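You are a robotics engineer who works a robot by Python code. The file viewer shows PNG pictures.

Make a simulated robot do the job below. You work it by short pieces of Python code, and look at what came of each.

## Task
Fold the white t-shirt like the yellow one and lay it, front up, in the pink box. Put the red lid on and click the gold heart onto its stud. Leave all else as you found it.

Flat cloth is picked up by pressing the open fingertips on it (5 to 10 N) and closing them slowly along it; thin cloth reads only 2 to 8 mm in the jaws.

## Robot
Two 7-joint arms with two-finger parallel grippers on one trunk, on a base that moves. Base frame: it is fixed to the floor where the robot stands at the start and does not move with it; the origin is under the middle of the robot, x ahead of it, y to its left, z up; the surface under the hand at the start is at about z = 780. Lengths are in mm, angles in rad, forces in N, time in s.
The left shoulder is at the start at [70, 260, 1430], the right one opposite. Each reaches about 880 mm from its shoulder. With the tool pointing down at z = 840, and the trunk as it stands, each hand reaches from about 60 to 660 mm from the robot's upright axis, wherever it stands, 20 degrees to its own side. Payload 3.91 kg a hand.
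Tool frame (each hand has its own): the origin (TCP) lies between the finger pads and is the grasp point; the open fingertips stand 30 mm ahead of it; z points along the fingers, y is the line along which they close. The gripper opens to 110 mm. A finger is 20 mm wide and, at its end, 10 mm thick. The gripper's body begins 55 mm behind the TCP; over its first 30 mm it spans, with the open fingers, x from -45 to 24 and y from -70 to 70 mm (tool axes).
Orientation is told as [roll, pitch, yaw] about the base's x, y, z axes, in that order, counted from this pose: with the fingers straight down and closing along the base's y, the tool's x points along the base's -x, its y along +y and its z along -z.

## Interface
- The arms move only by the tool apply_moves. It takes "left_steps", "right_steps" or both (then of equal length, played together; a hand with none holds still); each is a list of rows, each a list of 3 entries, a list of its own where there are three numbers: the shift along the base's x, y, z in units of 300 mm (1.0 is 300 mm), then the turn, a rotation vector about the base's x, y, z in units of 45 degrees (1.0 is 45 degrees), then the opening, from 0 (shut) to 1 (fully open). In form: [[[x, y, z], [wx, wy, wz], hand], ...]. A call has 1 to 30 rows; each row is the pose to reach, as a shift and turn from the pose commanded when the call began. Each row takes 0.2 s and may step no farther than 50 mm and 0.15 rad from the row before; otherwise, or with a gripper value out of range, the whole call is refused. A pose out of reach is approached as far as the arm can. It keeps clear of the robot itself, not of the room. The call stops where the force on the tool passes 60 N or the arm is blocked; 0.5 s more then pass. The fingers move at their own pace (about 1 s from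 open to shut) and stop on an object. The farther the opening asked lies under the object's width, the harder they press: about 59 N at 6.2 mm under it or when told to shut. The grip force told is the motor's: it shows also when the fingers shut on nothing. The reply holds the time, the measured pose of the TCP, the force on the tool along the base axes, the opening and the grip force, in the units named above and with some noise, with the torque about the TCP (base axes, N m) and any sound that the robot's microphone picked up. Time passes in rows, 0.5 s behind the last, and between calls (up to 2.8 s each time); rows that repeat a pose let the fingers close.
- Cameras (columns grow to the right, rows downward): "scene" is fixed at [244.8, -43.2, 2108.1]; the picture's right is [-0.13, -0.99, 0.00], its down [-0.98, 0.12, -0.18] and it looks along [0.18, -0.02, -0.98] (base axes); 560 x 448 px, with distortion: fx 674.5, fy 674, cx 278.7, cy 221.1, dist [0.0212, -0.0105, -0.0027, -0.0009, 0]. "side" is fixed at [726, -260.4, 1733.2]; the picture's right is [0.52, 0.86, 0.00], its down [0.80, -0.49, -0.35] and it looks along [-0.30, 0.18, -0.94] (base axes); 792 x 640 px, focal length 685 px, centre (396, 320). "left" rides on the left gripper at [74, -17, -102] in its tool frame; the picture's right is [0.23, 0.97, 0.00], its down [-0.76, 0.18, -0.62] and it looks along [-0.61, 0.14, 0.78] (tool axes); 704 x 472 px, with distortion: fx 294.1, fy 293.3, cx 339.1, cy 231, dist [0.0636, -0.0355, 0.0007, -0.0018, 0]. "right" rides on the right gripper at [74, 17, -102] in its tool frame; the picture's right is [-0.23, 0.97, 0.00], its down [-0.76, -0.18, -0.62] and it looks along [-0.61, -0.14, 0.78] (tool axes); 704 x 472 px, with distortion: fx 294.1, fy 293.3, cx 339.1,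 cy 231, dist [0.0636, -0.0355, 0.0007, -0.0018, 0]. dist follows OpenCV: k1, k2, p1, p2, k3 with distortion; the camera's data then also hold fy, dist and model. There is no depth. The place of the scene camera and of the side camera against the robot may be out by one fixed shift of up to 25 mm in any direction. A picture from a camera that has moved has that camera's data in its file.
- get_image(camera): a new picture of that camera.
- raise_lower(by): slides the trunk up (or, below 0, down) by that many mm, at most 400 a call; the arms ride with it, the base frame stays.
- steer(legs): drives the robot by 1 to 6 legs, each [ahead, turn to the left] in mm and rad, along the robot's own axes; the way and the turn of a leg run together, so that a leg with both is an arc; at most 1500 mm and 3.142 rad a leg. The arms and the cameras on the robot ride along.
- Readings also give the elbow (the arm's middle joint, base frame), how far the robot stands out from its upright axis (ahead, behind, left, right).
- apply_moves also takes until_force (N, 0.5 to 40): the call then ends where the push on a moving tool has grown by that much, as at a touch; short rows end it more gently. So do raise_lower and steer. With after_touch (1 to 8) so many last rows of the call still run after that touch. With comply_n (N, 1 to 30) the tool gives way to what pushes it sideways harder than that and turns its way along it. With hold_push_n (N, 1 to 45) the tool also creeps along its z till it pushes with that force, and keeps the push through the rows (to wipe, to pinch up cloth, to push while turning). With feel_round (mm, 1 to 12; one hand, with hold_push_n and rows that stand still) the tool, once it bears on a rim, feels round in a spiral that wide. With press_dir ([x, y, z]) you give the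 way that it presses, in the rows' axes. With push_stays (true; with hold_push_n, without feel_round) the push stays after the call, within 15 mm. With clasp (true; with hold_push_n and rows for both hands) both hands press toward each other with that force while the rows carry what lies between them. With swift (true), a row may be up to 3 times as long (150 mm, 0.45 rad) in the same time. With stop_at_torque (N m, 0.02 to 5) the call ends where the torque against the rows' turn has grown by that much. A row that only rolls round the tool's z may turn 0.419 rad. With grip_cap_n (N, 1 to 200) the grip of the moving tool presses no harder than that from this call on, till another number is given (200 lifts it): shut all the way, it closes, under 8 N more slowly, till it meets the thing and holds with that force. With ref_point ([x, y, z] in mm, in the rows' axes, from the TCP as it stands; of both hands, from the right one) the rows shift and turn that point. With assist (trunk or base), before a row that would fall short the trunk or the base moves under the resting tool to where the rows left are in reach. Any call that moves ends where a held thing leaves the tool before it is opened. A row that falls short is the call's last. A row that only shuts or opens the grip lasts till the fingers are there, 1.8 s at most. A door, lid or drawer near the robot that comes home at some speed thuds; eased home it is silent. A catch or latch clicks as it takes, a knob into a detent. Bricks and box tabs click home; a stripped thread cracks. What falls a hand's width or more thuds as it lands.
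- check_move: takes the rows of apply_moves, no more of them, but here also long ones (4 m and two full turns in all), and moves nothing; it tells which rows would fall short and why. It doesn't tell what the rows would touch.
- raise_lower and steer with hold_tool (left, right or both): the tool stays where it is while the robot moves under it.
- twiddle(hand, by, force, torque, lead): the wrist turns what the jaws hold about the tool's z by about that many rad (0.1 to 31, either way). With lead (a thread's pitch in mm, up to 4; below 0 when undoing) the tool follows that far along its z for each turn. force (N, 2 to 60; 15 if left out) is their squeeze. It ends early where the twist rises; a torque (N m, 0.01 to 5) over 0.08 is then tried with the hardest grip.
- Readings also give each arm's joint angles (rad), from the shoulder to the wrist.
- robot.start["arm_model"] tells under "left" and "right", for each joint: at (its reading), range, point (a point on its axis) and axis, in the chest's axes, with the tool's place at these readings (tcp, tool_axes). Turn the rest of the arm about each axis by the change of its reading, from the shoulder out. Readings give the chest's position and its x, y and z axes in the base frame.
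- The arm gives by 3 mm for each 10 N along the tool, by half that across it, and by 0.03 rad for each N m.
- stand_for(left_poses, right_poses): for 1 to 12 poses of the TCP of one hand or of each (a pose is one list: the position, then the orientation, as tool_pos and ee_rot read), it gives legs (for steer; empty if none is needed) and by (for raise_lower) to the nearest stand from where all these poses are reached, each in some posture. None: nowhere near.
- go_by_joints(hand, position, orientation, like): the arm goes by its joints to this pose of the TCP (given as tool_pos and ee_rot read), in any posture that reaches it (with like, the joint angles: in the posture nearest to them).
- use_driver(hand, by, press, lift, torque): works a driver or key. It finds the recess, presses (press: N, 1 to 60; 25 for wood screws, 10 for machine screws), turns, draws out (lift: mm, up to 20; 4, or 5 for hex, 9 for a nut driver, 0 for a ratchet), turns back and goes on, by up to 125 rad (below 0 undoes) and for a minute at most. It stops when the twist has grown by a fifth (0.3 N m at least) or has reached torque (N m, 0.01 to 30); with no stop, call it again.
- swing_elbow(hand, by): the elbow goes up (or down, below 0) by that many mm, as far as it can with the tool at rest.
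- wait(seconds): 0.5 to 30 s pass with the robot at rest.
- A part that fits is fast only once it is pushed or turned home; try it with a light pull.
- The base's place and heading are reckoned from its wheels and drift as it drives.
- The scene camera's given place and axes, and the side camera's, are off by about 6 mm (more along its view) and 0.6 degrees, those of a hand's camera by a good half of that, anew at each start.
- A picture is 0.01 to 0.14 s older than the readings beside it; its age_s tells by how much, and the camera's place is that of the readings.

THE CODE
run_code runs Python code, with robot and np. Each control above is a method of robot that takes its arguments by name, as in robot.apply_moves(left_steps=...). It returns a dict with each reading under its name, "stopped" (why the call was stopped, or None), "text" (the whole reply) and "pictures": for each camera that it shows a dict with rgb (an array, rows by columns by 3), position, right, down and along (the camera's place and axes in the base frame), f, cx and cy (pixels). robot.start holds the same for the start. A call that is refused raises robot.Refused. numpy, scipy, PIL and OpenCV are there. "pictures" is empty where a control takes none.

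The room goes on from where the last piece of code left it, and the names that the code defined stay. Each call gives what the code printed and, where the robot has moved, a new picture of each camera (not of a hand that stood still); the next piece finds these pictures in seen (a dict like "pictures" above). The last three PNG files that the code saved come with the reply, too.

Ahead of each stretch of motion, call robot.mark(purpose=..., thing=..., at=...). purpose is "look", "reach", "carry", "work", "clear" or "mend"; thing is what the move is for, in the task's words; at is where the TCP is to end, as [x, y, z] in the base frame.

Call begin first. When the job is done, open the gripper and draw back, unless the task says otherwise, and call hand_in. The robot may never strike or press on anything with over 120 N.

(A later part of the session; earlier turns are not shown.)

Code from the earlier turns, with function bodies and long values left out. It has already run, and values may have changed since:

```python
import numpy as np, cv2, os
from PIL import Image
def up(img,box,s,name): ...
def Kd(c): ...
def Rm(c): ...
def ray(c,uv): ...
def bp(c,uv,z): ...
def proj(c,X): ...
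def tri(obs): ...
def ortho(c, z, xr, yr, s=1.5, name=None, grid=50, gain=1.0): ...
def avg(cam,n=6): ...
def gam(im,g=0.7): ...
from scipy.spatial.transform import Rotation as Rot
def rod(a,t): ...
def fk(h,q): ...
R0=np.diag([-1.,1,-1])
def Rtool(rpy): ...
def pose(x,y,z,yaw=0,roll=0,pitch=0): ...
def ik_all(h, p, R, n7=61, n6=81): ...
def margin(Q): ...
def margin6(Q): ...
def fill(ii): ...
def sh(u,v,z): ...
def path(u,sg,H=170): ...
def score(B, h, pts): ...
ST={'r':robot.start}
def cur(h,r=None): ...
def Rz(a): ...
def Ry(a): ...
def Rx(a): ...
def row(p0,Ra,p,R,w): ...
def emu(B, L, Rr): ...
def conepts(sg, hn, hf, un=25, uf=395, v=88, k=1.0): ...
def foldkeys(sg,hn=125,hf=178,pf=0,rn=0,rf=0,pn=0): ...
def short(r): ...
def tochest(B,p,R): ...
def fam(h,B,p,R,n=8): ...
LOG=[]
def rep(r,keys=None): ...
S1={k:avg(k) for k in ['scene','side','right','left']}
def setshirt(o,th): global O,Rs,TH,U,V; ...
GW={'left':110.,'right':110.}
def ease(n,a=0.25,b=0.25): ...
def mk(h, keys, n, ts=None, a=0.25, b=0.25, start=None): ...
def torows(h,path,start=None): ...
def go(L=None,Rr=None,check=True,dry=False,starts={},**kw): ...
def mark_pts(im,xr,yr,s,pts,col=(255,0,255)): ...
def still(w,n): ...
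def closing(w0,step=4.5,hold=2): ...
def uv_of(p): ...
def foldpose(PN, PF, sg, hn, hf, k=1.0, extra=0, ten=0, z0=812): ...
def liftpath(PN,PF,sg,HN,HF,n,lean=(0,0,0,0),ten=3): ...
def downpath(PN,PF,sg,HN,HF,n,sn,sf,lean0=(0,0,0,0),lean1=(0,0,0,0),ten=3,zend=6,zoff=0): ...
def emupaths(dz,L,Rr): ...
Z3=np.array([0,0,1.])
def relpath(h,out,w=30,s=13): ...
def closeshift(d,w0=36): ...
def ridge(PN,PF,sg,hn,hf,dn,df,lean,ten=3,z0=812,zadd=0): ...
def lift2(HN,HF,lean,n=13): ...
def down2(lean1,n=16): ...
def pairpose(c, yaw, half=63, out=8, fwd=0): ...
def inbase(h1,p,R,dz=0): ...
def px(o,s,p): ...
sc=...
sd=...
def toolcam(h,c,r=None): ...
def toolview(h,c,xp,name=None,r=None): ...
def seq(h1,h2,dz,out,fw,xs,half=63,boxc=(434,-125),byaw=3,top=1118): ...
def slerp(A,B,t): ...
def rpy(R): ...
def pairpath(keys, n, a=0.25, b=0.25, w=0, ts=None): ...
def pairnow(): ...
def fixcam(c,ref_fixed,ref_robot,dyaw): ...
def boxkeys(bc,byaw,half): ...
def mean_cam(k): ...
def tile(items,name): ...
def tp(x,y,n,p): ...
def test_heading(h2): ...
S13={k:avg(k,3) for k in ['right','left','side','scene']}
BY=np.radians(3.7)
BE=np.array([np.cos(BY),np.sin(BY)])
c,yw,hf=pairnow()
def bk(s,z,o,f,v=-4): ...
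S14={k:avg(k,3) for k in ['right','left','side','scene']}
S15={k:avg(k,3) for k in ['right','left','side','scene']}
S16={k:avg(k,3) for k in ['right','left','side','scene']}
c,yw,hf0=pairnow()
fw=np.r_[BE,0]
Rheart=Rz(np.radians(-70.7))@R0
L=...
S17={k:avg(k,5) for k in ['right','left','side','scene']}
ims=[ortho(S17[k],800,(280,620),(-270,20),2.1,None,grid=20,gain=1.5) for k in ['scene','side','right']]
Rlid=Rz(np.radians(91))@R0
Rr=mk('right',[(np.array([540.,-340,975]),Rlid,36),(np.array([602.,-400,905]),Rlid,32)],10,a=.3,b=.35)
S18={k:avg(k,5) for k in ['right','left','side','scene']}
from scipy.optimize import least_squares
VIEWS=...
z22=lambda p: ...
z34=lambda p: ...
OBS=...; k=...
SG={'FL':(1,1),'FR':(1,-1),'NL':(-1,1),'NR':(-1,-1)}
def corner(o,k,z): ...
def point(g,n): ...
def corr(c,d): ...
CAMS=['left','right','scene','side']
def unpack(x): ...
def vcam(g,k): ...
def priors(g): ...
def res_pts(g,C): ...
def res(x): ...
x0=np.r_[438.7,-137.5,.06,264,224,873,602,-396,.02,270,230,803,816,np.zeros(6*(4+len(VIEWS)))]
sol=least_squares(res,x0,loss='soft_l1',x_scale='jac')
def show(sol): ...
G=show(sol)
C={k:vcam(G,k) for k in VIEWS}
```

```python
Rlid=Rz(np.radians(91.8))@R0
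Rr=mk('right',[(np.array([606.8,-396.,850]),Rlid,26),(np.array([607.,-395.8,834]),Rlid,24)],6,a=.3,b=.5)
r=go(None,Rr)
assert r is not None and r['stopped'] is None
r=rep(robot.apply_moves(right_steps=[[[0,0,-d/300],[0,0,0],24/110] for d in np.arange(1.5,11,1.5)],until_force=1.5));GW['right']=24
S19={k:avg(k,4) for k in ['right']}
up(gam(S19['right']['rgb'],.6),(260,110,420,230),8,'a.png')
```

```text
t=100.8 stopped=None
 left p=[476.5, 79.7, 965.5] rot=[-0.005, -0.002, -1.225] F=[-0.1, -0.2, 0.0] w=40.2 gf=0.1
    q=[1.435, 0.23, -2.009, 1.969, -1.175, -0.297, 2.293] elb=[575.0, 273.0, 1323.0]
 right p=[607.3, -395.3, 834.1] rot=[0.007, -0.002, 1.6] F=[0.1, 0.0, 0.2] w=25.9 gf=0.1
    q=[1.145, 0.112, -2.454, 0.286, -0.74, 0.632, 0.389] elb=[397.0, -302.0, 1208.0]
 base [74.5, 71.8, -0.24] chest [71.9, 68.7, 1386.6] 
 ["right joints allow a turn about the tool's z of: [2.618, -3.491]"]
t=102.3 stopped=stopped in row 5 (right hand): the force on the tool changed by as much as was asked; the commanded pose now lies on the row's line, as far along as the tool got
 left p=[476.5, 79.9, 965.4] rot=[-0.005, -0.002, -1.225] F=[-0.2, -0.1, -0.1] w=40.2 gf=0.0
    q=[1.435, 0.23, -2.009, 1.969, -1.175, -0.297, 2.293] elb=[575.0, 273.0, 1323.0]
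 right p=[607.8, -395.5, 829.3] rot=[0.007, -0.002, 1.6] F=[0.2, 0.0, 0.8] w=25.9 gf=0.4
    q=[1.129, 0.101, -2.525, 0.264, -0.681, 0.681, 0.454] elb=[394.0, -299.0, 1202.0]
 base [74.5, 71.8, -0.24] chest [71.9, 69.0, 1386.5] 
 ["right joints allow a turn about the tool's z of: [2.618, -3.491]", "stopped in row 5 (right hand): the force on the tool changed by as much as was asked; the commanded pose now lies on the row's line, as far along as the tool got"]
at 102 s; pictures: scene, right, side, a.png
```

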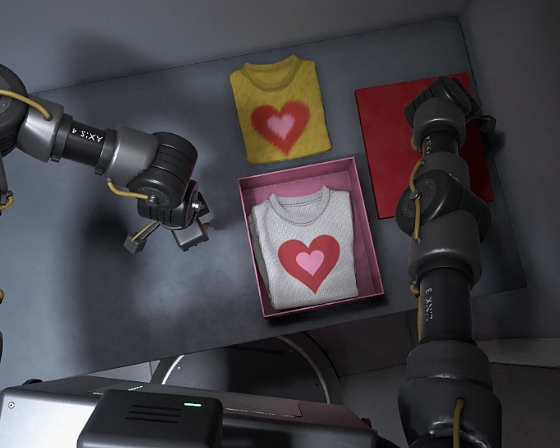

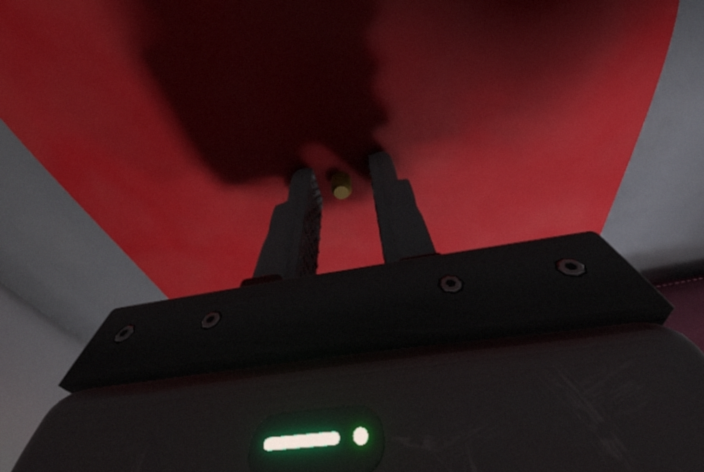

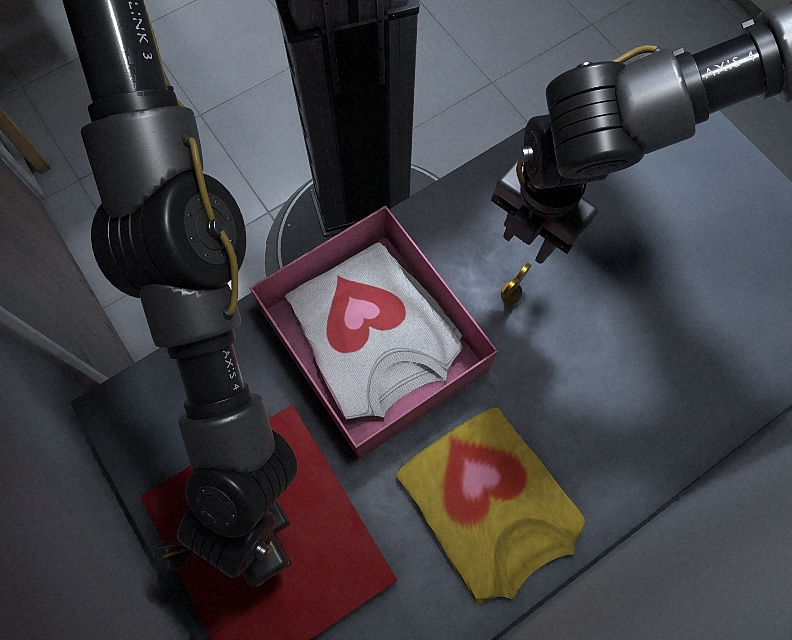

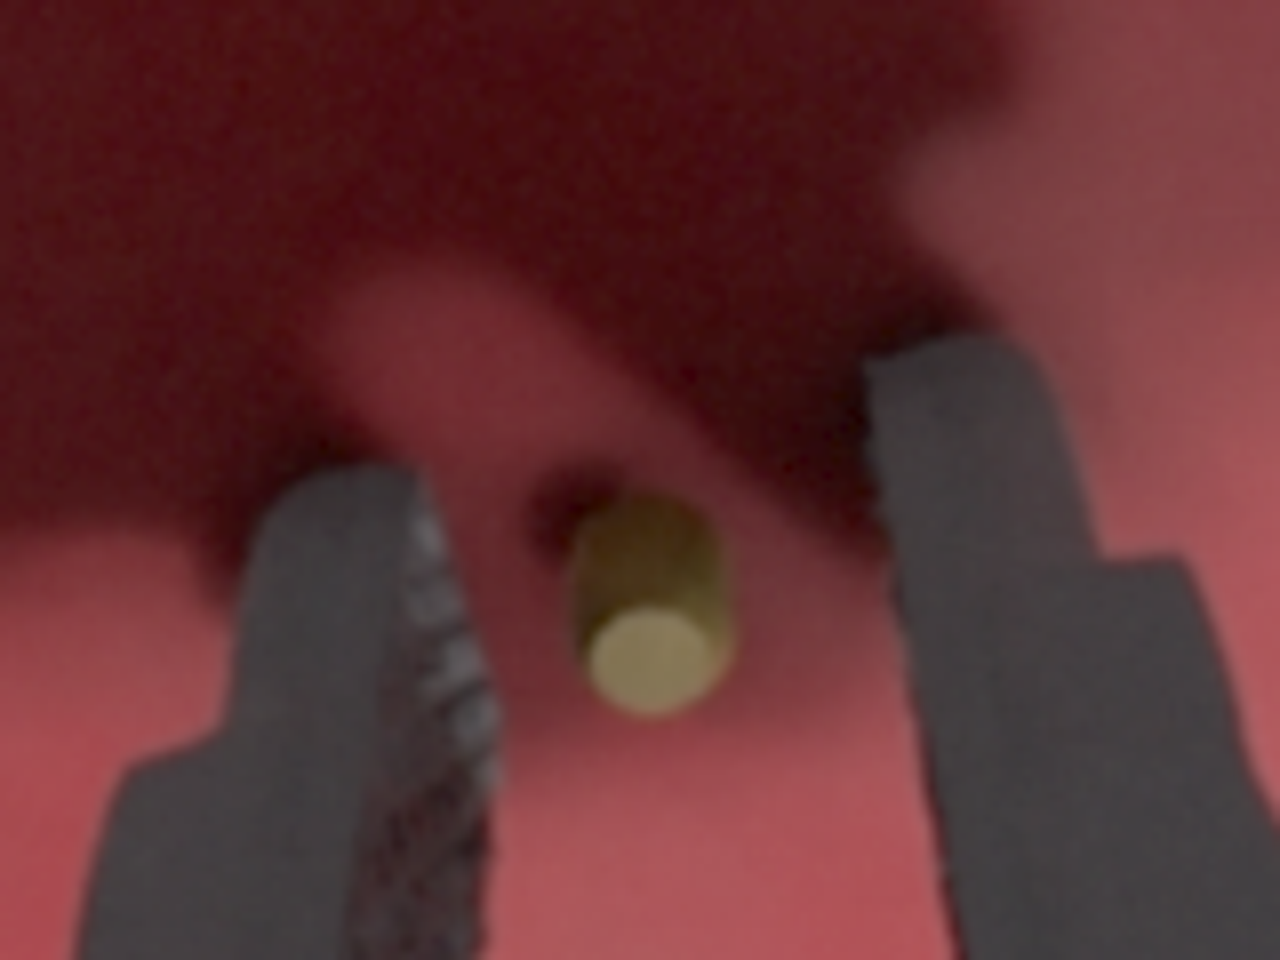

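```python
r=rep(robot.apply_moves(right_steps=[[[0,0,0.3/300],[0,0,0],0],[[0,0,0.3/300],[0,0,0],0]],grip_cap_n=38));GW['right']=0
assert 5<r['right_gripper_width']<12 and r['right_gripper_force']>15
S20={k:avg(k,4) for k in ['right']};R20=ST['r']
p,R=cur('right');Rtgt=Rz(G['box'][2]-G['lid'][2])@R
tgt=np.r_[G['box'][:2]+(p[:2]-np.r_[607.8,-395.5]),931.]
Rr=mk('right',[(p+[0,0,30],R,0),(p+[-6,4,98],R,0),(p*.6+tgt*.4+[0,0,74],slerp(R,Rtgt,.4),0),(tgt+[14,-22,8],Rtgt,0),(tgt,Rtgt,0)],22,a=.25,b=.3)
robot.mark(purpose='carry',thing='red lid onto the pink box',at=[float(tgt[0]),float(tgt[1]),907.])
r=go(None,Rr)
S21={k:avg(k,6) for k in ['right','left','side','scene']};R21=ST['r']
up(gam(S21['left']['rgb'],.7),(0,50,450,330),3.4,'b.png')
```

```text
t=103.8 stopped=None
 left p=[476.5, 79.9, 965.5] rot=[-0.005, -0.002, -1.225] F=[-0.1, -0.1, -0.1] w=40.2 gf=0.0
    q=[1.435, 0.23, -2.009, 1.969, -1.175, -0.297, 2.293] elb=[575.0, 273.0, 1323.0]
 right p=[607.2, -396.3, 829.3] rot=[0.007, -0.002, 1.6] F=[-0.6, 0.5, 1.1] w=8.9 gf=40.9
    q=[1.129, 0.103, -2.522, 0.264, -0.682, 0.679, 0.45] elb=[394.0, -300.0, 1202.0]
 base [74.5, 71.8, -0.24] chest [71.8, 69.0, 1386.6] 
 ["right joints allow a turn about the tool's z of: [2.618, -3.491]"]
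t=105.3 stopped=stopped in row 6 (right hand): the held thing left the tool; the commanded pose is now the measured one
 left p=[476.2, 79.8, 965.5] rot=[-0.005, -0.002, -1.225] F=[-0.1, -0.1, -0.2] w=40.2 gf=0.2
    q=[1.435, 0.23, -2.009, 1.969, -1.175, -0.297, 2.293] elb=[575.0, 274.0, 1323.0]
 right p=[604.2, -394.0, 903.7] rot=[0.004, 0.002, 1.602] F=[0.0, 0.0, -0.2] w=3.5 gf=0.2
    q=[1.326, 0.332, -2.058, 0.75, -1.007, 0.229, 0.271] elb=[396.0, -379.0, 1284.0]
 base [74.5, 71.8, -0.24] chest [71.4, 68.9, 1386.5] 
 ["right joints allow a turn about the tool's z of: [3.316, -3.665]", 'stopped in row 6 (right hand): the held thing left the tool; the commanded pose is now the measured one']
at 105 s; pictures: scene, right, side, b.png
```

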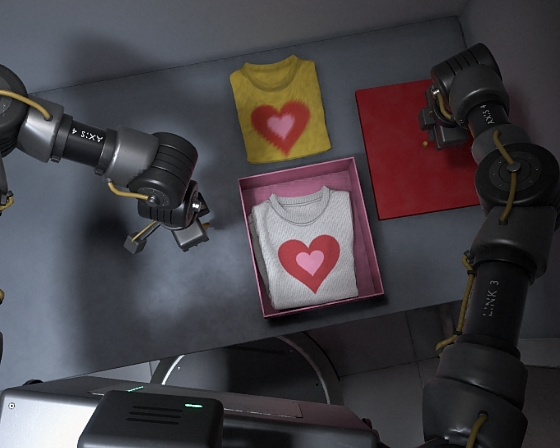

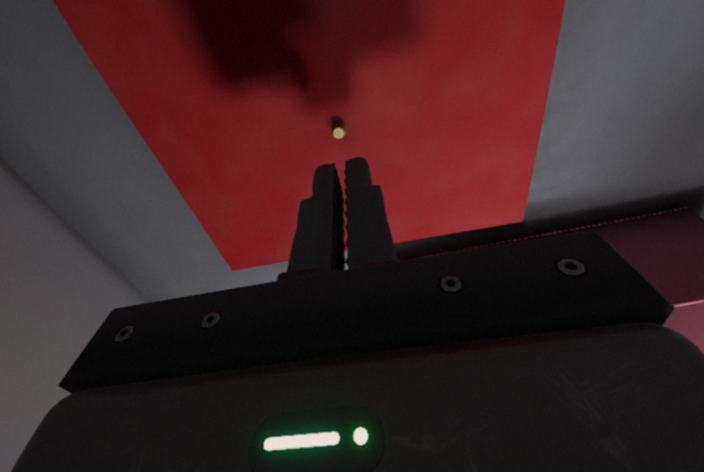

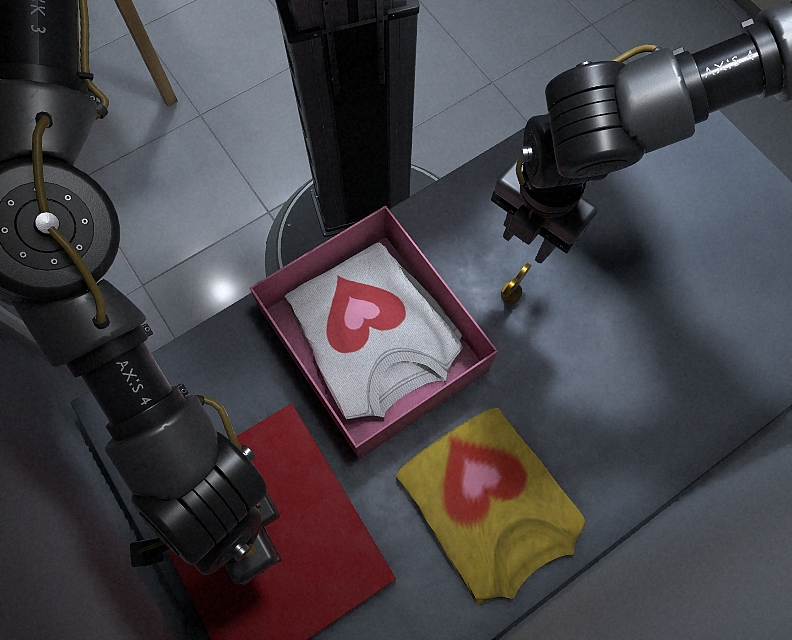

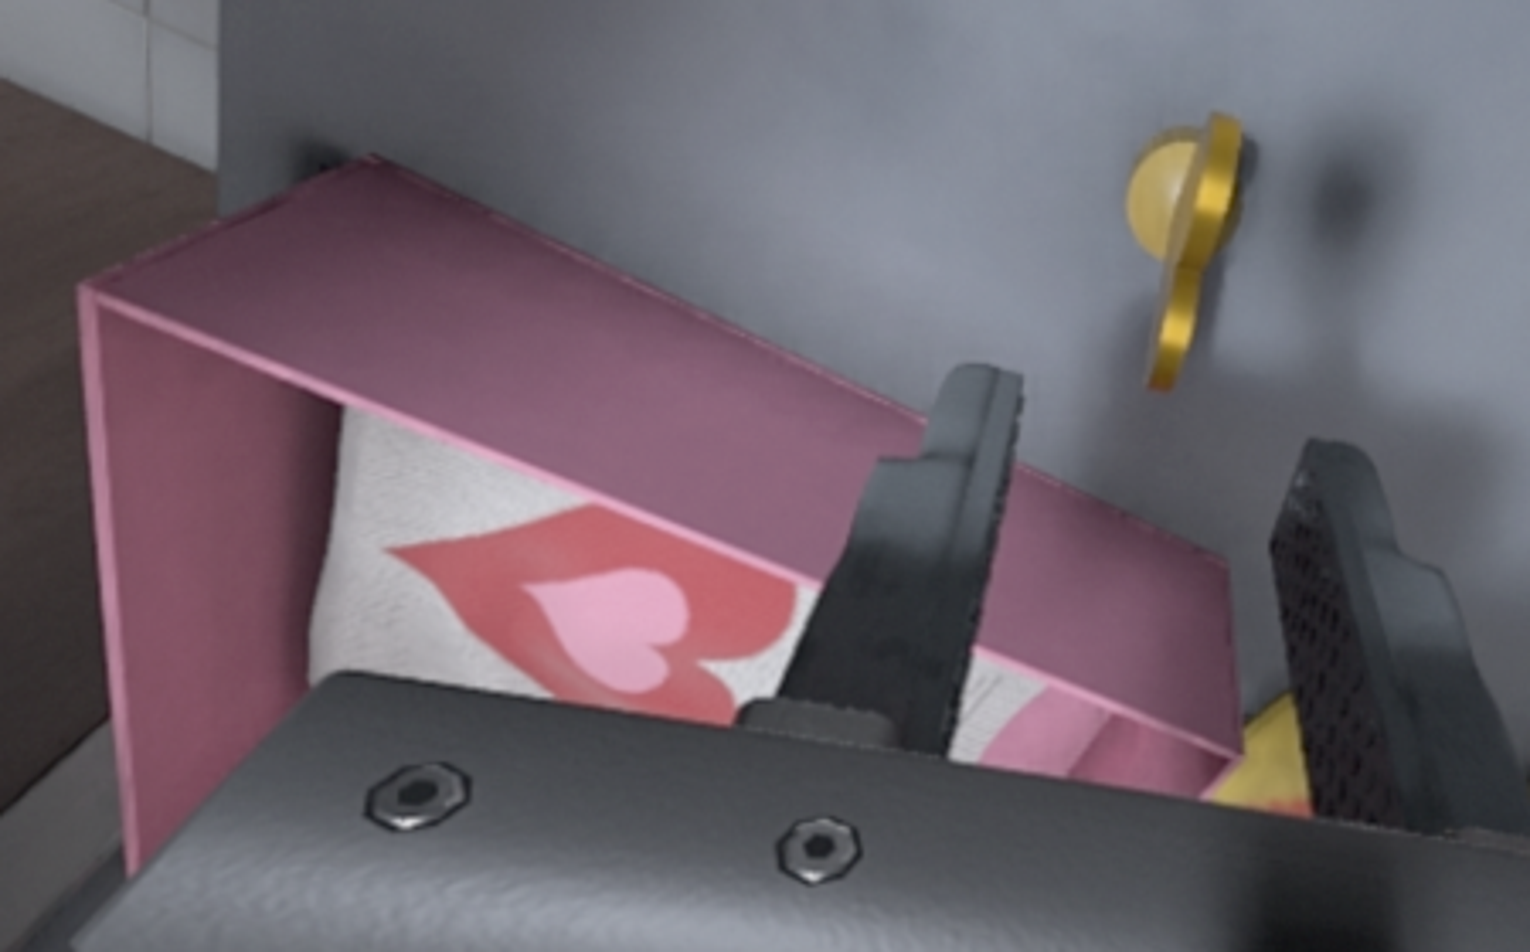

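```python
print(LOG[-1]['text']);print(LOG[-2]['text'])
a=np.array(Image.fromarray(gam(S20['right']['rgb'],.5)[130:230,290:390]).resize((800,800),Image.BICUBIC))
b=np.array(Image.fromarray(gam(S21['right']['rgb'],.5)[110:210,290:390]).resize((800,800),Image.BICUBIC))
Image.fromarray(np.hstack([a,b])).save('a.png')
cr=corr(S21['right'],G['right'])
print(bp(cr,(338.5,132.5),810.5),bp(cr,(233,270),798.5),bp(cr,(523.5,220.5),798.5),point(G,'ltFL'),point(G,'ltNL'))
```

```text
time_s: 105.3
left_tool_pos: [476.2, 79.8, 965.5]
left_ee_rot: [-0.005, -0.002, -1.225]
left_contact_force: [-0.1, -0.1, -0.2]
left_wrist_torque: [0.01, -0.01, -0.01]
left_gripper_width: 40.2
left_gripper_force: 0.2
left_joint angles: [1.435, 0.23, -2.009, 1.969, -1.175, -0.297, 2.293]
left_elbow: [575.0, 274.0, 1323.0]
right_tool_pos: [604.2, -394.0, 903.7]
right_ee_rot: [0.004, 0.002, 1.602]
right_contact_force: [0.0, 0.0, -0.2]
right_wrist_torque: [0.0, 0.01, 0.0]
right_gripper_width: 3.5
right_gripper_force: 0.2
right_joint angles: [1.326, 0.332, -2.058, 0.75, -1.007, 0.229, 0.271]
right_elbow: [396.0, -379.0, 1284.0]
right joints allow a turn about the tool's z of: [3.316, -3.665]
trunk travel left (down, up): [-897.0, 43.0]
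robot x, y, heading: [74.5, 71.8, -0.24]
stands out: [690.0, 280.0, 390.0, 440.0]
chest position: [71.4, 68.9, 1386.5]
chest axes: [[0.9709, -0.2395, 0.0002], [0.2395, 0.9709, 0.0002], [-0.0002, -0.0001, 1.0]]
stopped in row 6 (right hand): the held thing left the tool; the commanded pose is now the measured one
time_s: 103.8
left_tool_pos: [476.5, 79.9, 965.5]
left_ee_rot: [-0.005, -0.002, -1.225]
left_contact_force: [-0.1, -0.1, -0.1]
left_wrist_torque: [0.02, -0.02, 0.0]
left_gripper_width: 40.2
left_gripper_force: 0.0
left_joint angles: [1.435, 0.23, -2.009, 1.969, -1.175, -0.297, 2.293]
left_elbow: [575.0, 273.0, 1323.0]
right_tool_pos: [607.2, -396.3, 829.3]
right_ee_rot: [0.007, -0.002, 1.6]
right_contact_force: [-0.6, 0.5, 1.1]
right_wrist_torque: [-0.03, -0.04, -0.01]
right_gripper_width: 8.9
right_gripper_force: 40.9
right_joint angles: [1.129, 0.103, -2.522, 0.264, -0.682, 0.679, 0.45]
right_elbow: [394.0, -300.0, 1202.0]
right joints allow a turn about the tool's z of: [2.618, -3.491]
trunk travel left (down, up): [-897.0, 43.0]
robot x, y, heading: [74.5, 71.8, -0.24]
stands out: [690.0, 280.0, 390.0, 420.0]
chest position: [71.8, 69.0, 1386.6]
chest axes: [[0.9709, -0.2396, -0.0001], [0.2396, 0.9709, 0.0], [0.0001, 0.0, 1.0]]
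[ 605.276 -395.944  810.5  ] [ 736.593 -276.584  798.5  ] [ 465.594 -283.733  798.5  ] [ 740.454 -274.735  797.512] [ 467.824 -283.072  797.512]
at 105 s; pictures: a.png
```

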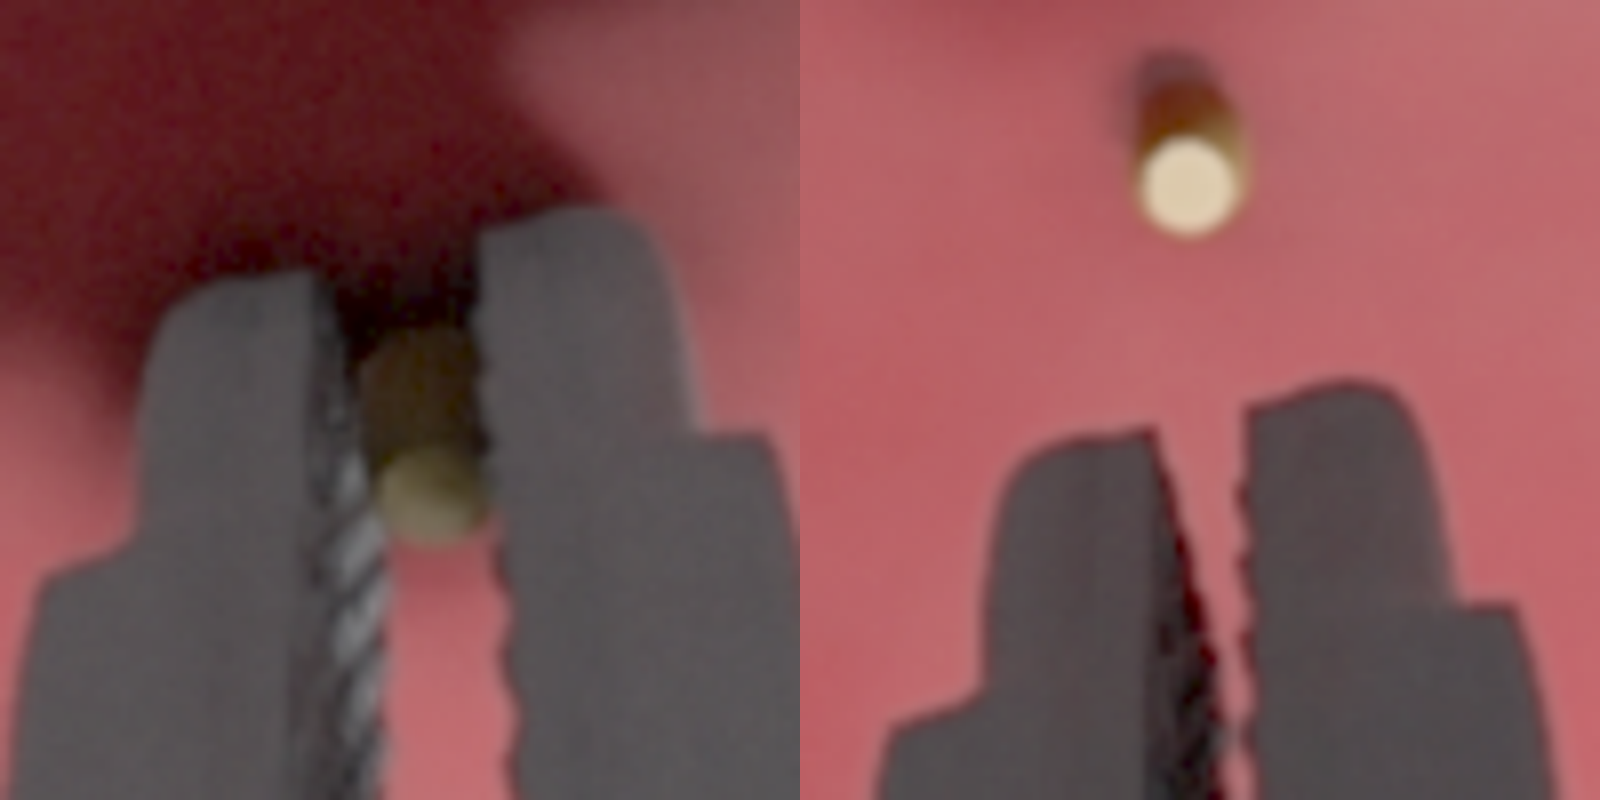

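```python
GW['right']=4
robot.mark(purpose='mend',thing='red lid, grip its stud again',at=[605.5,-396.,829.])
Rlid=Rz(np.radians(91.6))@R0
Rr=mk('right',[(np.array([605.,-395.8,875]),Rlid,26),(np.array([605.3,-396.,832]),Rlid,26)],7,a=.3,b=.6)
r=go(None,Rr,grip_cap_n=200)
assert r is not None and r['stopped'] is None
r=rep(robot.apply_moves(right_steps=[[[0,0,-d/300],[0,0,0],26/110] for d in np.arange(1.,6,1.)],until_force=2));GW['right']=26
r=rep(robot.apply_moves(right_steps=[[[0,0,0],[0,0,0],0]]*2));GW['right']=0
print(r['right_wrist_torque'])
S22={k:avg(k,2) for k in ['right']};R22=r
r=rep(robot.apply_moves(right_steps=[[[0,0,d/300],[0,0,0],0] for d in [1,2.5,4,5,5,5,5]]))
print(r['right_wrist_torque'])
S23={k:avg(k,2) for k in ['right']};R23=r
Image.fromarray(np.hstack([np.array(Image.fromarray(gam(s['right']['rgb'],.5)[130:230,290:390]).resize((800,800),Image.BICUBIC)) for s in (S22,S23)])).save('a.png')
```

```text
t=107.0 stopped=None
 left p=[476.5, 79.7, 965.4] rot=[-0.005, -0.002, -1.225] F=[-0.1, -0.2, -0.1] w=40.2 gf=0.0
    q=[1.435, 0.23, -2.009, 1.969, -1.175, -0.297, 2.293] elb=[575.0, 273.0, 1323.0]
 right p=[605.8, -395.5, 831.7] rot=[0.007, 0.002, 1.602] F=[0.2, 0.0, -0.1] w=25.9 gf=0.0
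    q=[1.133, 0.105, -2.443, 0.26, -0.752, 0.63, 0.37] elb=[395.0, -299.0, 1204.0]
 base [74.5, 71.8, -0.24] chest [72.0, 68.8, 1386.6] 
 ["right joints allow a turn about the tool's z of: [2.618, -3.491]"]
t=108.6 stopped=stopped in row 5 (right hand): the force on the tool changed by as much as was asked; the commanded pose now lies on the row's line, as far along as the tool got
 left p=[476.5, 80.0, 965.4] rot=[-0.005, -0.002, -1.225] F=[-0.1, -0.1, -0.1] w=40.2 gf=0.0
    q=[1.436, 0.23, -2.009, 1.97, -1.176, -0.297, 2.295] elb=[575.0, 273.0, 1323.0]
 right p=[606.0, -395.5, 829.3] rot=[0.005, 0.002, 1.6] F=[0.3, 0.0, 0.2] w=26.2 gf=0.5
    q=[1.14, 0.113, -2.466, 0.293, -0.721, 0.627, 0.408] elb=[395.0, -303.0, 1206.0]
 base [74.5, 71.8, -0.24] chest [71.9, 69.1, 1385.9] 
 ["right joints allow a turn about the tool's z of: [2.618, -3.491]", "stopped in row 5 (right hand): the force on the tool changed by as much as was asked; the commanded pose now lies on the row's line, as far along as the tool got"]
t=109.5 stopped=None
 left p=[476.5, 79.8, 965.4] rot=[-0.005, -0.002, -1.225] F=[-0.1, -0.2, -0.1] w=40.2 gf=0.0
    q=[1.436, 0.23, -2.009, 1.97, -1.176, -0.297, 2.295] elb=[575.0, 273.0, 1323.0]
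 right p=[606.2, -395.7, 829.2] rot=[0.005, 0.002, 1.6] F=[0.1, -0.2, 0.6] w=8.6 gf=58.8
    q=[1.14, 0.113, -2.47, 0.291, -0.719, 0.63, 0.412] elb=[395.0, -303.0, 1206.0]
 base [74.5, 71.8, -0.24] chest [71.9, 68.9, 1385.9] 
 ["right joints allow a turn about the tool's z of: [2.618, -3.491]"]
[-0.01, -0.01, 0.0]
t=111.0 stopped=None
 left p=[476.7, 79.8, 965.4] rot=[-0.005, -0.002, -1.225] F=[-0.1, -0.2, -0.1] w=40.2 gf=0.1
    q=[1.436, 0.23, -2.009, 1.97, -1.176, -0.297, 2.295] elb=[575.0, 273.0, 1323.0]
 right p=[605.6, -396.0, 833.7] rot=[0.005, 0.002, 1.6] F=[0.0, 0.1, -1.1] w=8.6 gf=58.6
    q=[1.155, 0.131, -2.403, 0.326, -0.766, 0.578, 0.361] elb=[397.0, -309.0, 1213.0]
 base [74.5, 71.8, -0.24] chest [72.1, 68.8, 1385.9] 
 ["right joints allow a turn about the tool's z of: [2.618, -3.491]"]
[-0.02, 0.0, -0.01]
at 111 s; pictures: scene, right, side, a.png
```

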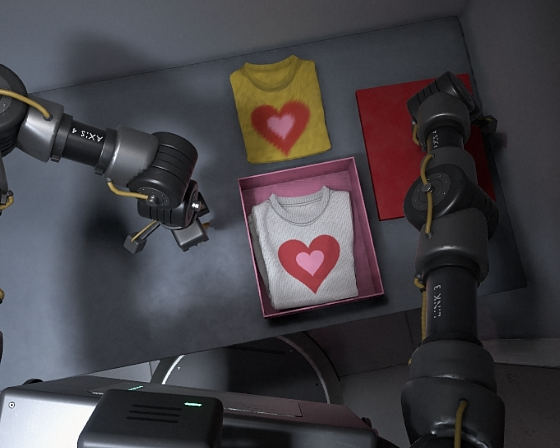

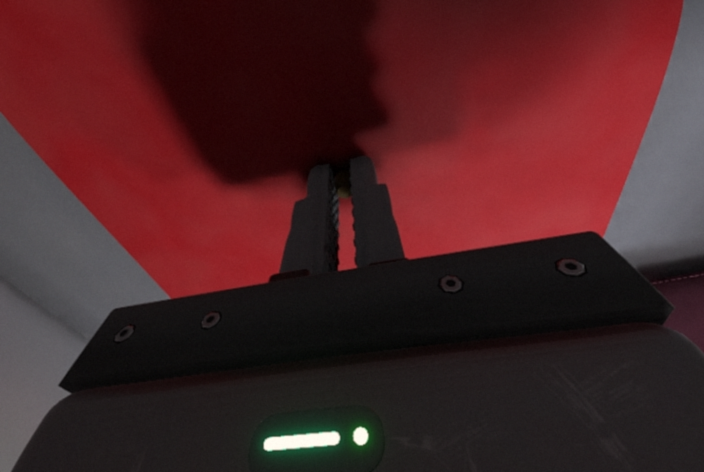

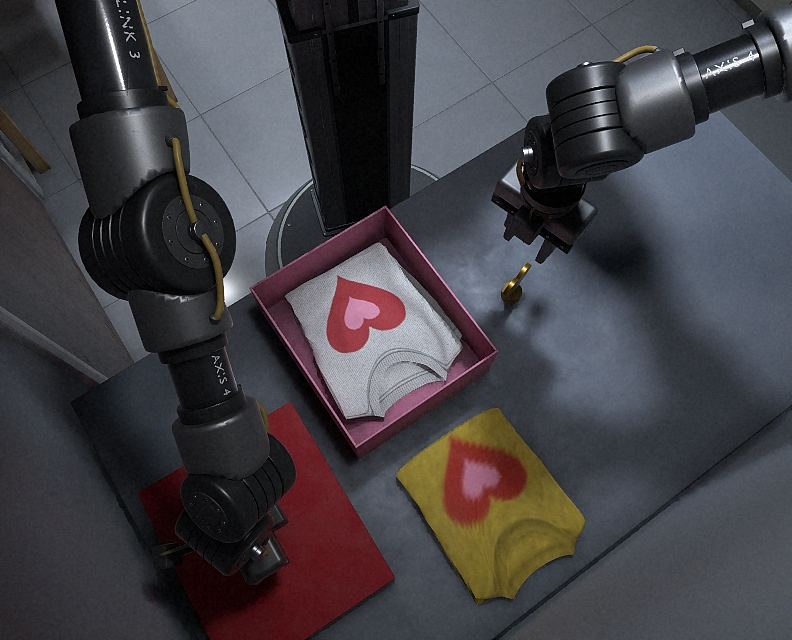

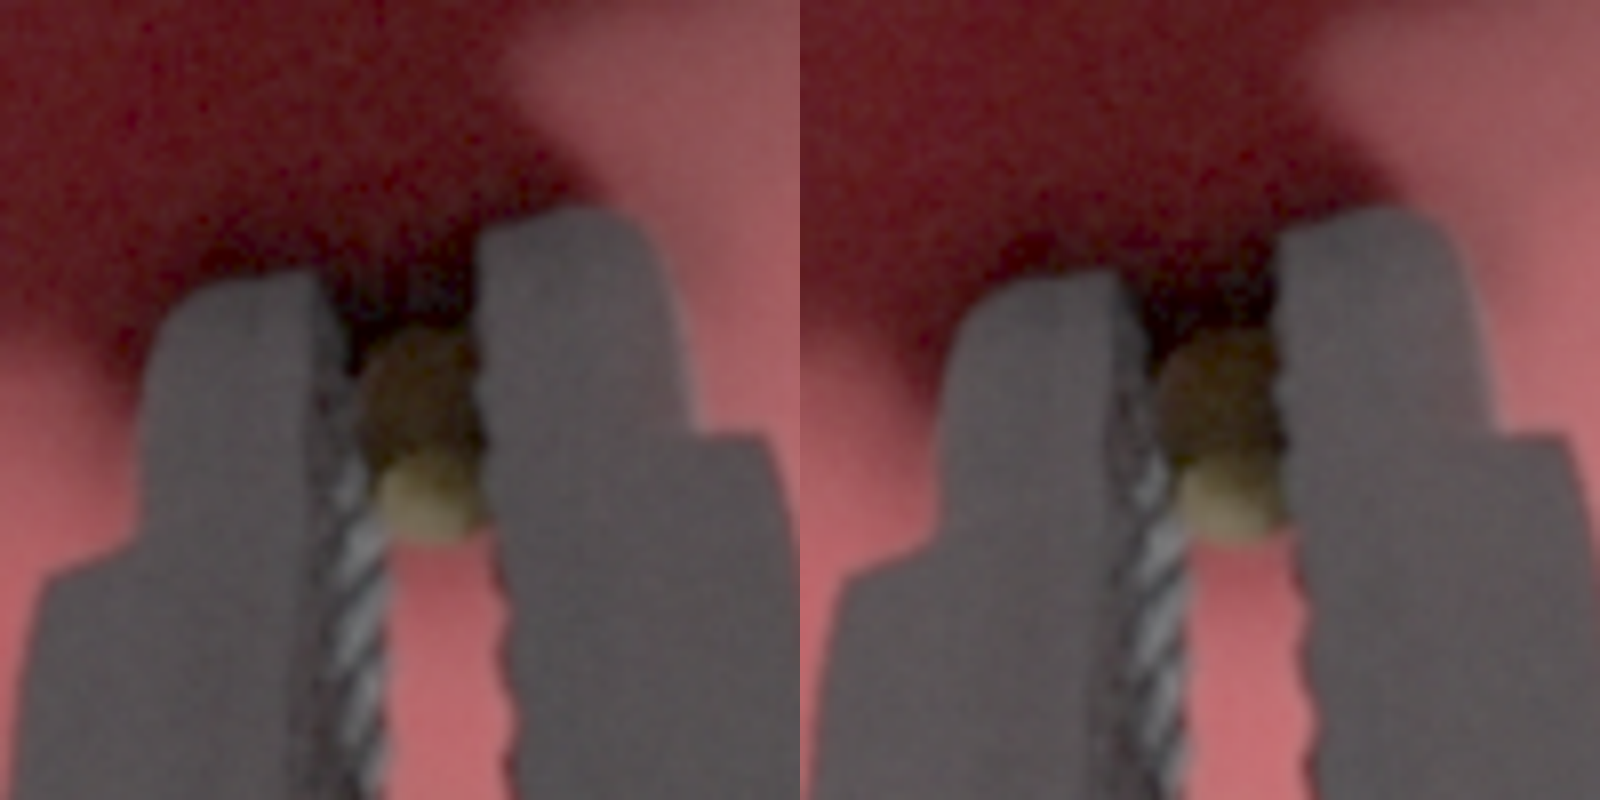

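```python
c=avg('right',2);d=cv2.phaseCorrelate(S22['right']['rgb'][165:205,333:353,1].astype(np.float64),c['rgb'][165:205,333:353,1].astype(np.float64));print('stud shift px',d)
assert abs(d[0][1])<1
p,R=cur('right');Rtgt=Rz(G['box'][2]-0.027)@R
tgt=np.r_[G['box'][:2]+[.5,0],931.]
Rr=mk('right',[(p+[0,0,30],R,0),(p+[-6,4,94],R,0),(p*.6+tgt*.4+[0,0,68],slerp(R,Rtgt,.4),0),(tgt+[14,-22,6],Rtgt,0),(tgt,Rtgt,0)],28,a=.35,b=.3)
robot.mark(purpose='carry',thing='red lid onto the pink box',at=[float(tgt[0]),float(tgt[1]),907.])
r=go(None,Rr)
S24={k:avg(k,6) for k in ['right','left','side','scene']};R24=ST['r']
up(gam(S24['left']['rgb'],.7),(0,50,450,330),3.4,'b.png')
Image.fromarray(np.hstack([np.array(Image.fromarray(gam(s['right']['rgb'],.5)[130:230,290:390]).resize((800,800),Image.BICUBIC)) for s in (S22,S24)])).save('a.png')
```

```text
stud shift px ((0.13934277918714422, -0.17894832512304504), 1.0137646844228672)
t=116.9 stopped=None
 left p=[476.6, 79.9, 965.4] rot=[-0.005, -0.002, -1.225] F=[0.0, -0.2, -0.2] w=40.2 gf=0.1
    q=[1.436, 0.23, -2.009, 1.969, -1.176, -0.297, 2.295] elb=[575.0, 273.0, 1323.0]
 right p=[440.6, -135.8, 931.7] rot=[0.003, 0.002, 1.639] F=[0.1, 0.2, -1.1] w=8.6 gf=59.5
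    q=[1.333, 0.248, -1.963, 1.831, -1.192, -0.332, 1.253] elb=[412.0, -350.0, 1287.0]
 base [74.5, 71.8, -0.24] chest [72.0, 68.9, 1386.1] 
 ["right joints allow a turn about the tool's z of: [1.745, -4.363]"]
at 117 s; pictures: scene, right, side, b.png, a.png
```

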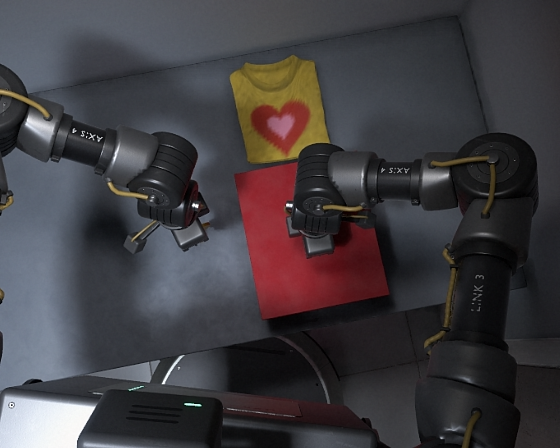

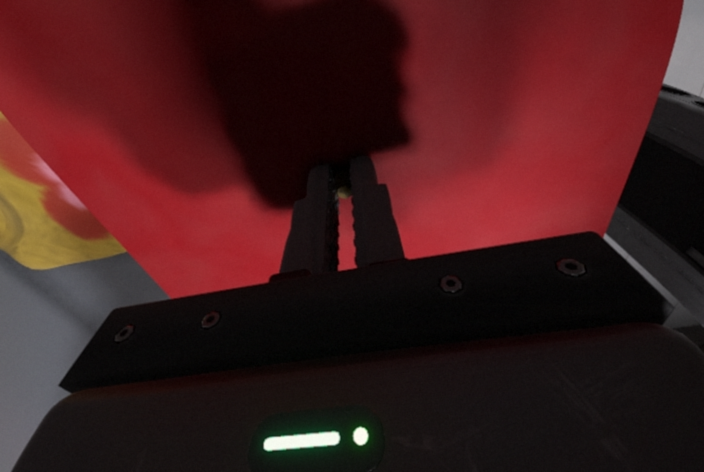

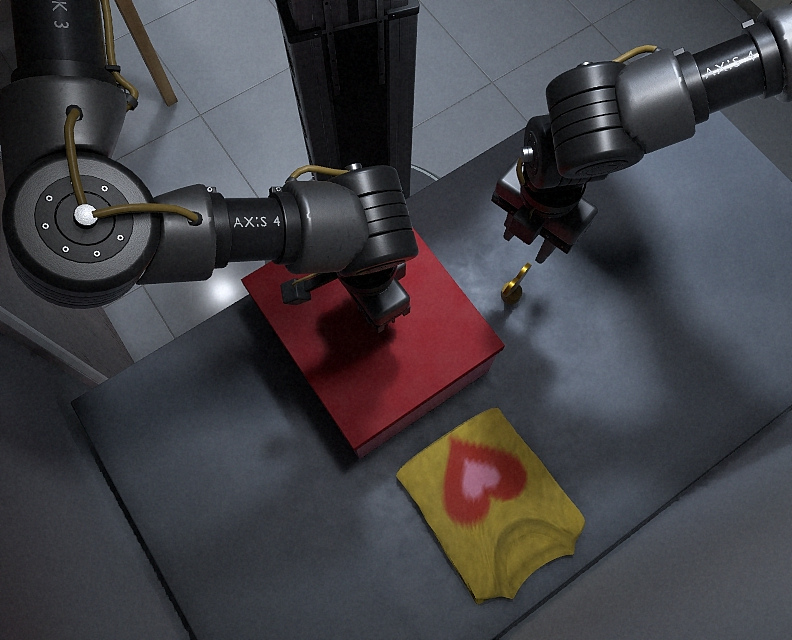

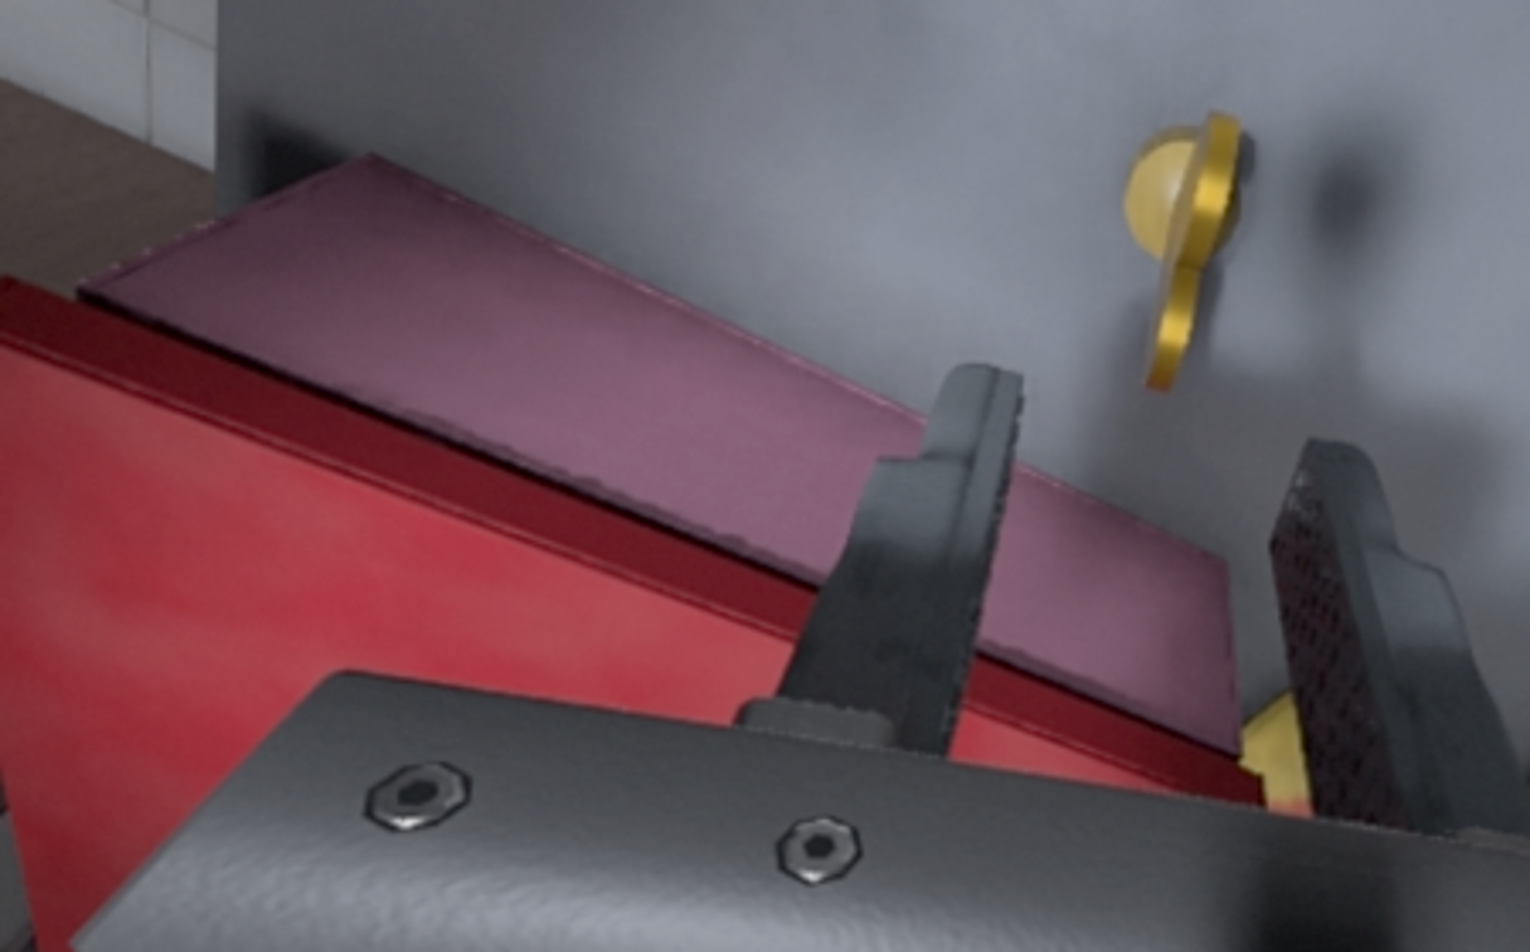

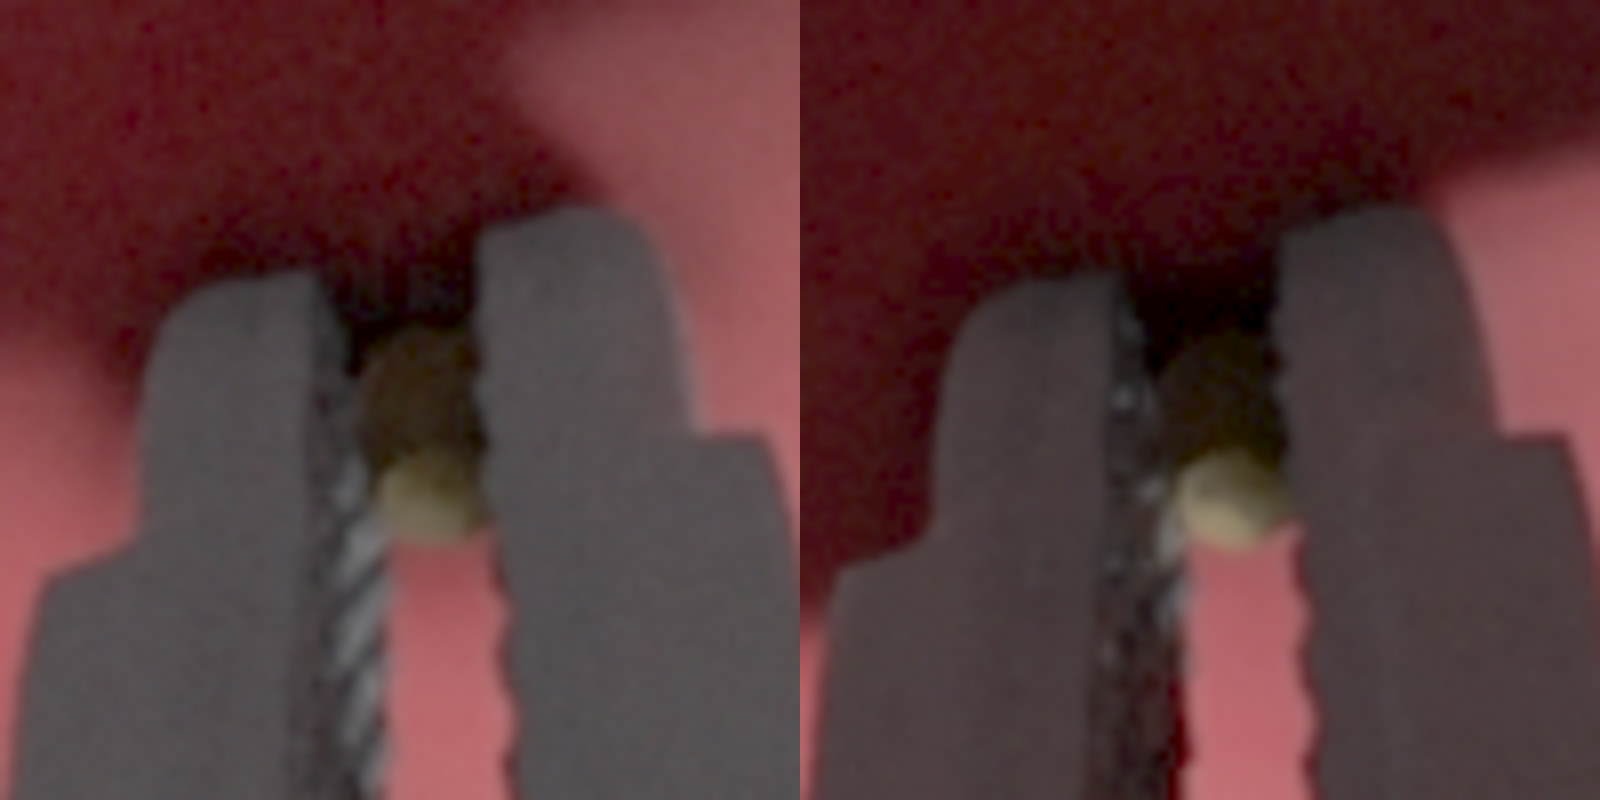

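```python
from scipy.ndimage import map_coordinates, gaussian_filter1d
def edgefind(c,A,B,feat,n=40,rng=3.5,sign=None,thr=4,t0=.04,t1=.96,ins=None):
    # returns sub-pixel edge points near the projection of A-B; sign=+1: feat is higher on the side of point ins
    F=feat(c['rgb'].astype(float));out=[];H,Wd=F.shape
    for t in np.linspace(t0,t1,n):
        X=A+(B-A)*t;q=proj(c,[X,X+(B-A)*1e-3,X+(ins-X)*1e-2]);u=q[0];d=q[1]-u
        if not(6<u[0]<Wd-6 and 6<u[1]<H-6): continue
        d/=np.linalg.norm(d);nn=np.array([-d[1],d[0]]);nn*=np.sign(nn@(q[2]-u))
        s=np.arange(-rng-2,rng+2.01,.25)
        pr=np.mean([map_coordinates(F,[u[1]+nn[1]*s+d[1]*k,u[0]+nn[0]*s+d[0]*k],order=1,mode='nearest') for k in(-1,0,1)],0)
        g=gaussian_filter1d(pr,2.5,order=1)*4*sign;g[np.abs(s)>rng]=-1e9;i=g.argmax()
        if g[i]<thr or abs(s[i])>=rng-.25: continue
        o=.5*(g[i-1]-g[i+1])/(g[i-1]-2*g[i]+g[i+1])
        out.append(u+nn*(s[i]+o*.25))
    return np.array(out).reshape(-1,2)
red=lambda im:im[...,0]-im[...,1]
lum=lambda im:im@[.3,.59,.11]
def lidcorner(h,k,top=True,dims=None):
    a,b=SG[k];return h[:3]+Rot.from_euler('xyz',h[3:6]).as_matrix()@[a*dims[0]/2,b*dims[1]/2,0 if top else -dims[2]]
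C={k:vcam(G,k) for k in VIEWS}
def cc(h,c): return corr(c,G[h])
h0=np.r_[G['box'][:2],900.2,0,0,G['box'][2]];dims=np.r_[G['lid'][3:5],G['lid'][5]-780]
def overlay(c,polys,box,s,g=.7):
    x0,y0,x1,y1=box;im=np.array(Image.fromarray(gam(c['rgb'],g)[y0:y1,x0:x1]).resize((int((x1-x0)*s),int((y1-y0)*s)),Image.BICUBIC))
    for A,B,col in polys:
        q=(proj(c,np.linspace(A,B,60))-[x0,y0]+.5)*s-.5
        for u in q:
            if abs(u).max()<5000: cv2.circle(im,(int(round(u[0])),int(round(u[1]))),1,col,-1)
    return im
ED=[('FL','FR'),('FR','NR'),('NR','NL'),('NL','FL')]
def lidpolys(h,dims): return [(lidcorner(h,a,t,dims),lidcorner(h,b,t,dims),(0,255,0) if t else (0,255,255)) for a,b in ED for t in(True,False)]
Image.fromarray(np.hstack([overlay(cc('scene',S24['scene']),lidpolys(h0,dims),(225,145,400,330),5),overlay(cc('side',S24['side']),lidpolys(h0,dims),(235,240,515,471),925/231)])).save('a.png')
Image.fromarray(overlay(cc('left',S24['left']),lidpolys(h0,dims),(0,90,420,350),4)).save('b.png')
```

```text
Traceback (most recent call last):
  File "code59", line 33, in <module>
    Image.fromarray(np.hstack([overlay(cc('scene',S24['scene']),lidpolys(h0,dims),(225,145,400,330),5),overlay(cc('side',S24['side']),lidpolys(h0,dims),(235,240,515,471),925/231)])).save('a.png')
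                    ~~~~~~~~~^^^^^^^^^^^^^^^^^^^^^^^^^^^^^^^^^^^^^^^^^^^^^^^^^^^^^^^^^^^^^^^^^^^^^^^^^^^^^^^^^^^^^^^^^^^^^^^^^^^^^^^^^^^^^^^^^^^^^^^^^^^^^^^^^^^^^^^^^^^^^^^^^^^^^^^
ValueError: all the input array dimensions except for the concatenation axis must match exactly, but along dimension 0, the array at index 0 has size 925 and the array at index 1 has size 924
at 117 s; pictures: none, as the robot has not moved
```

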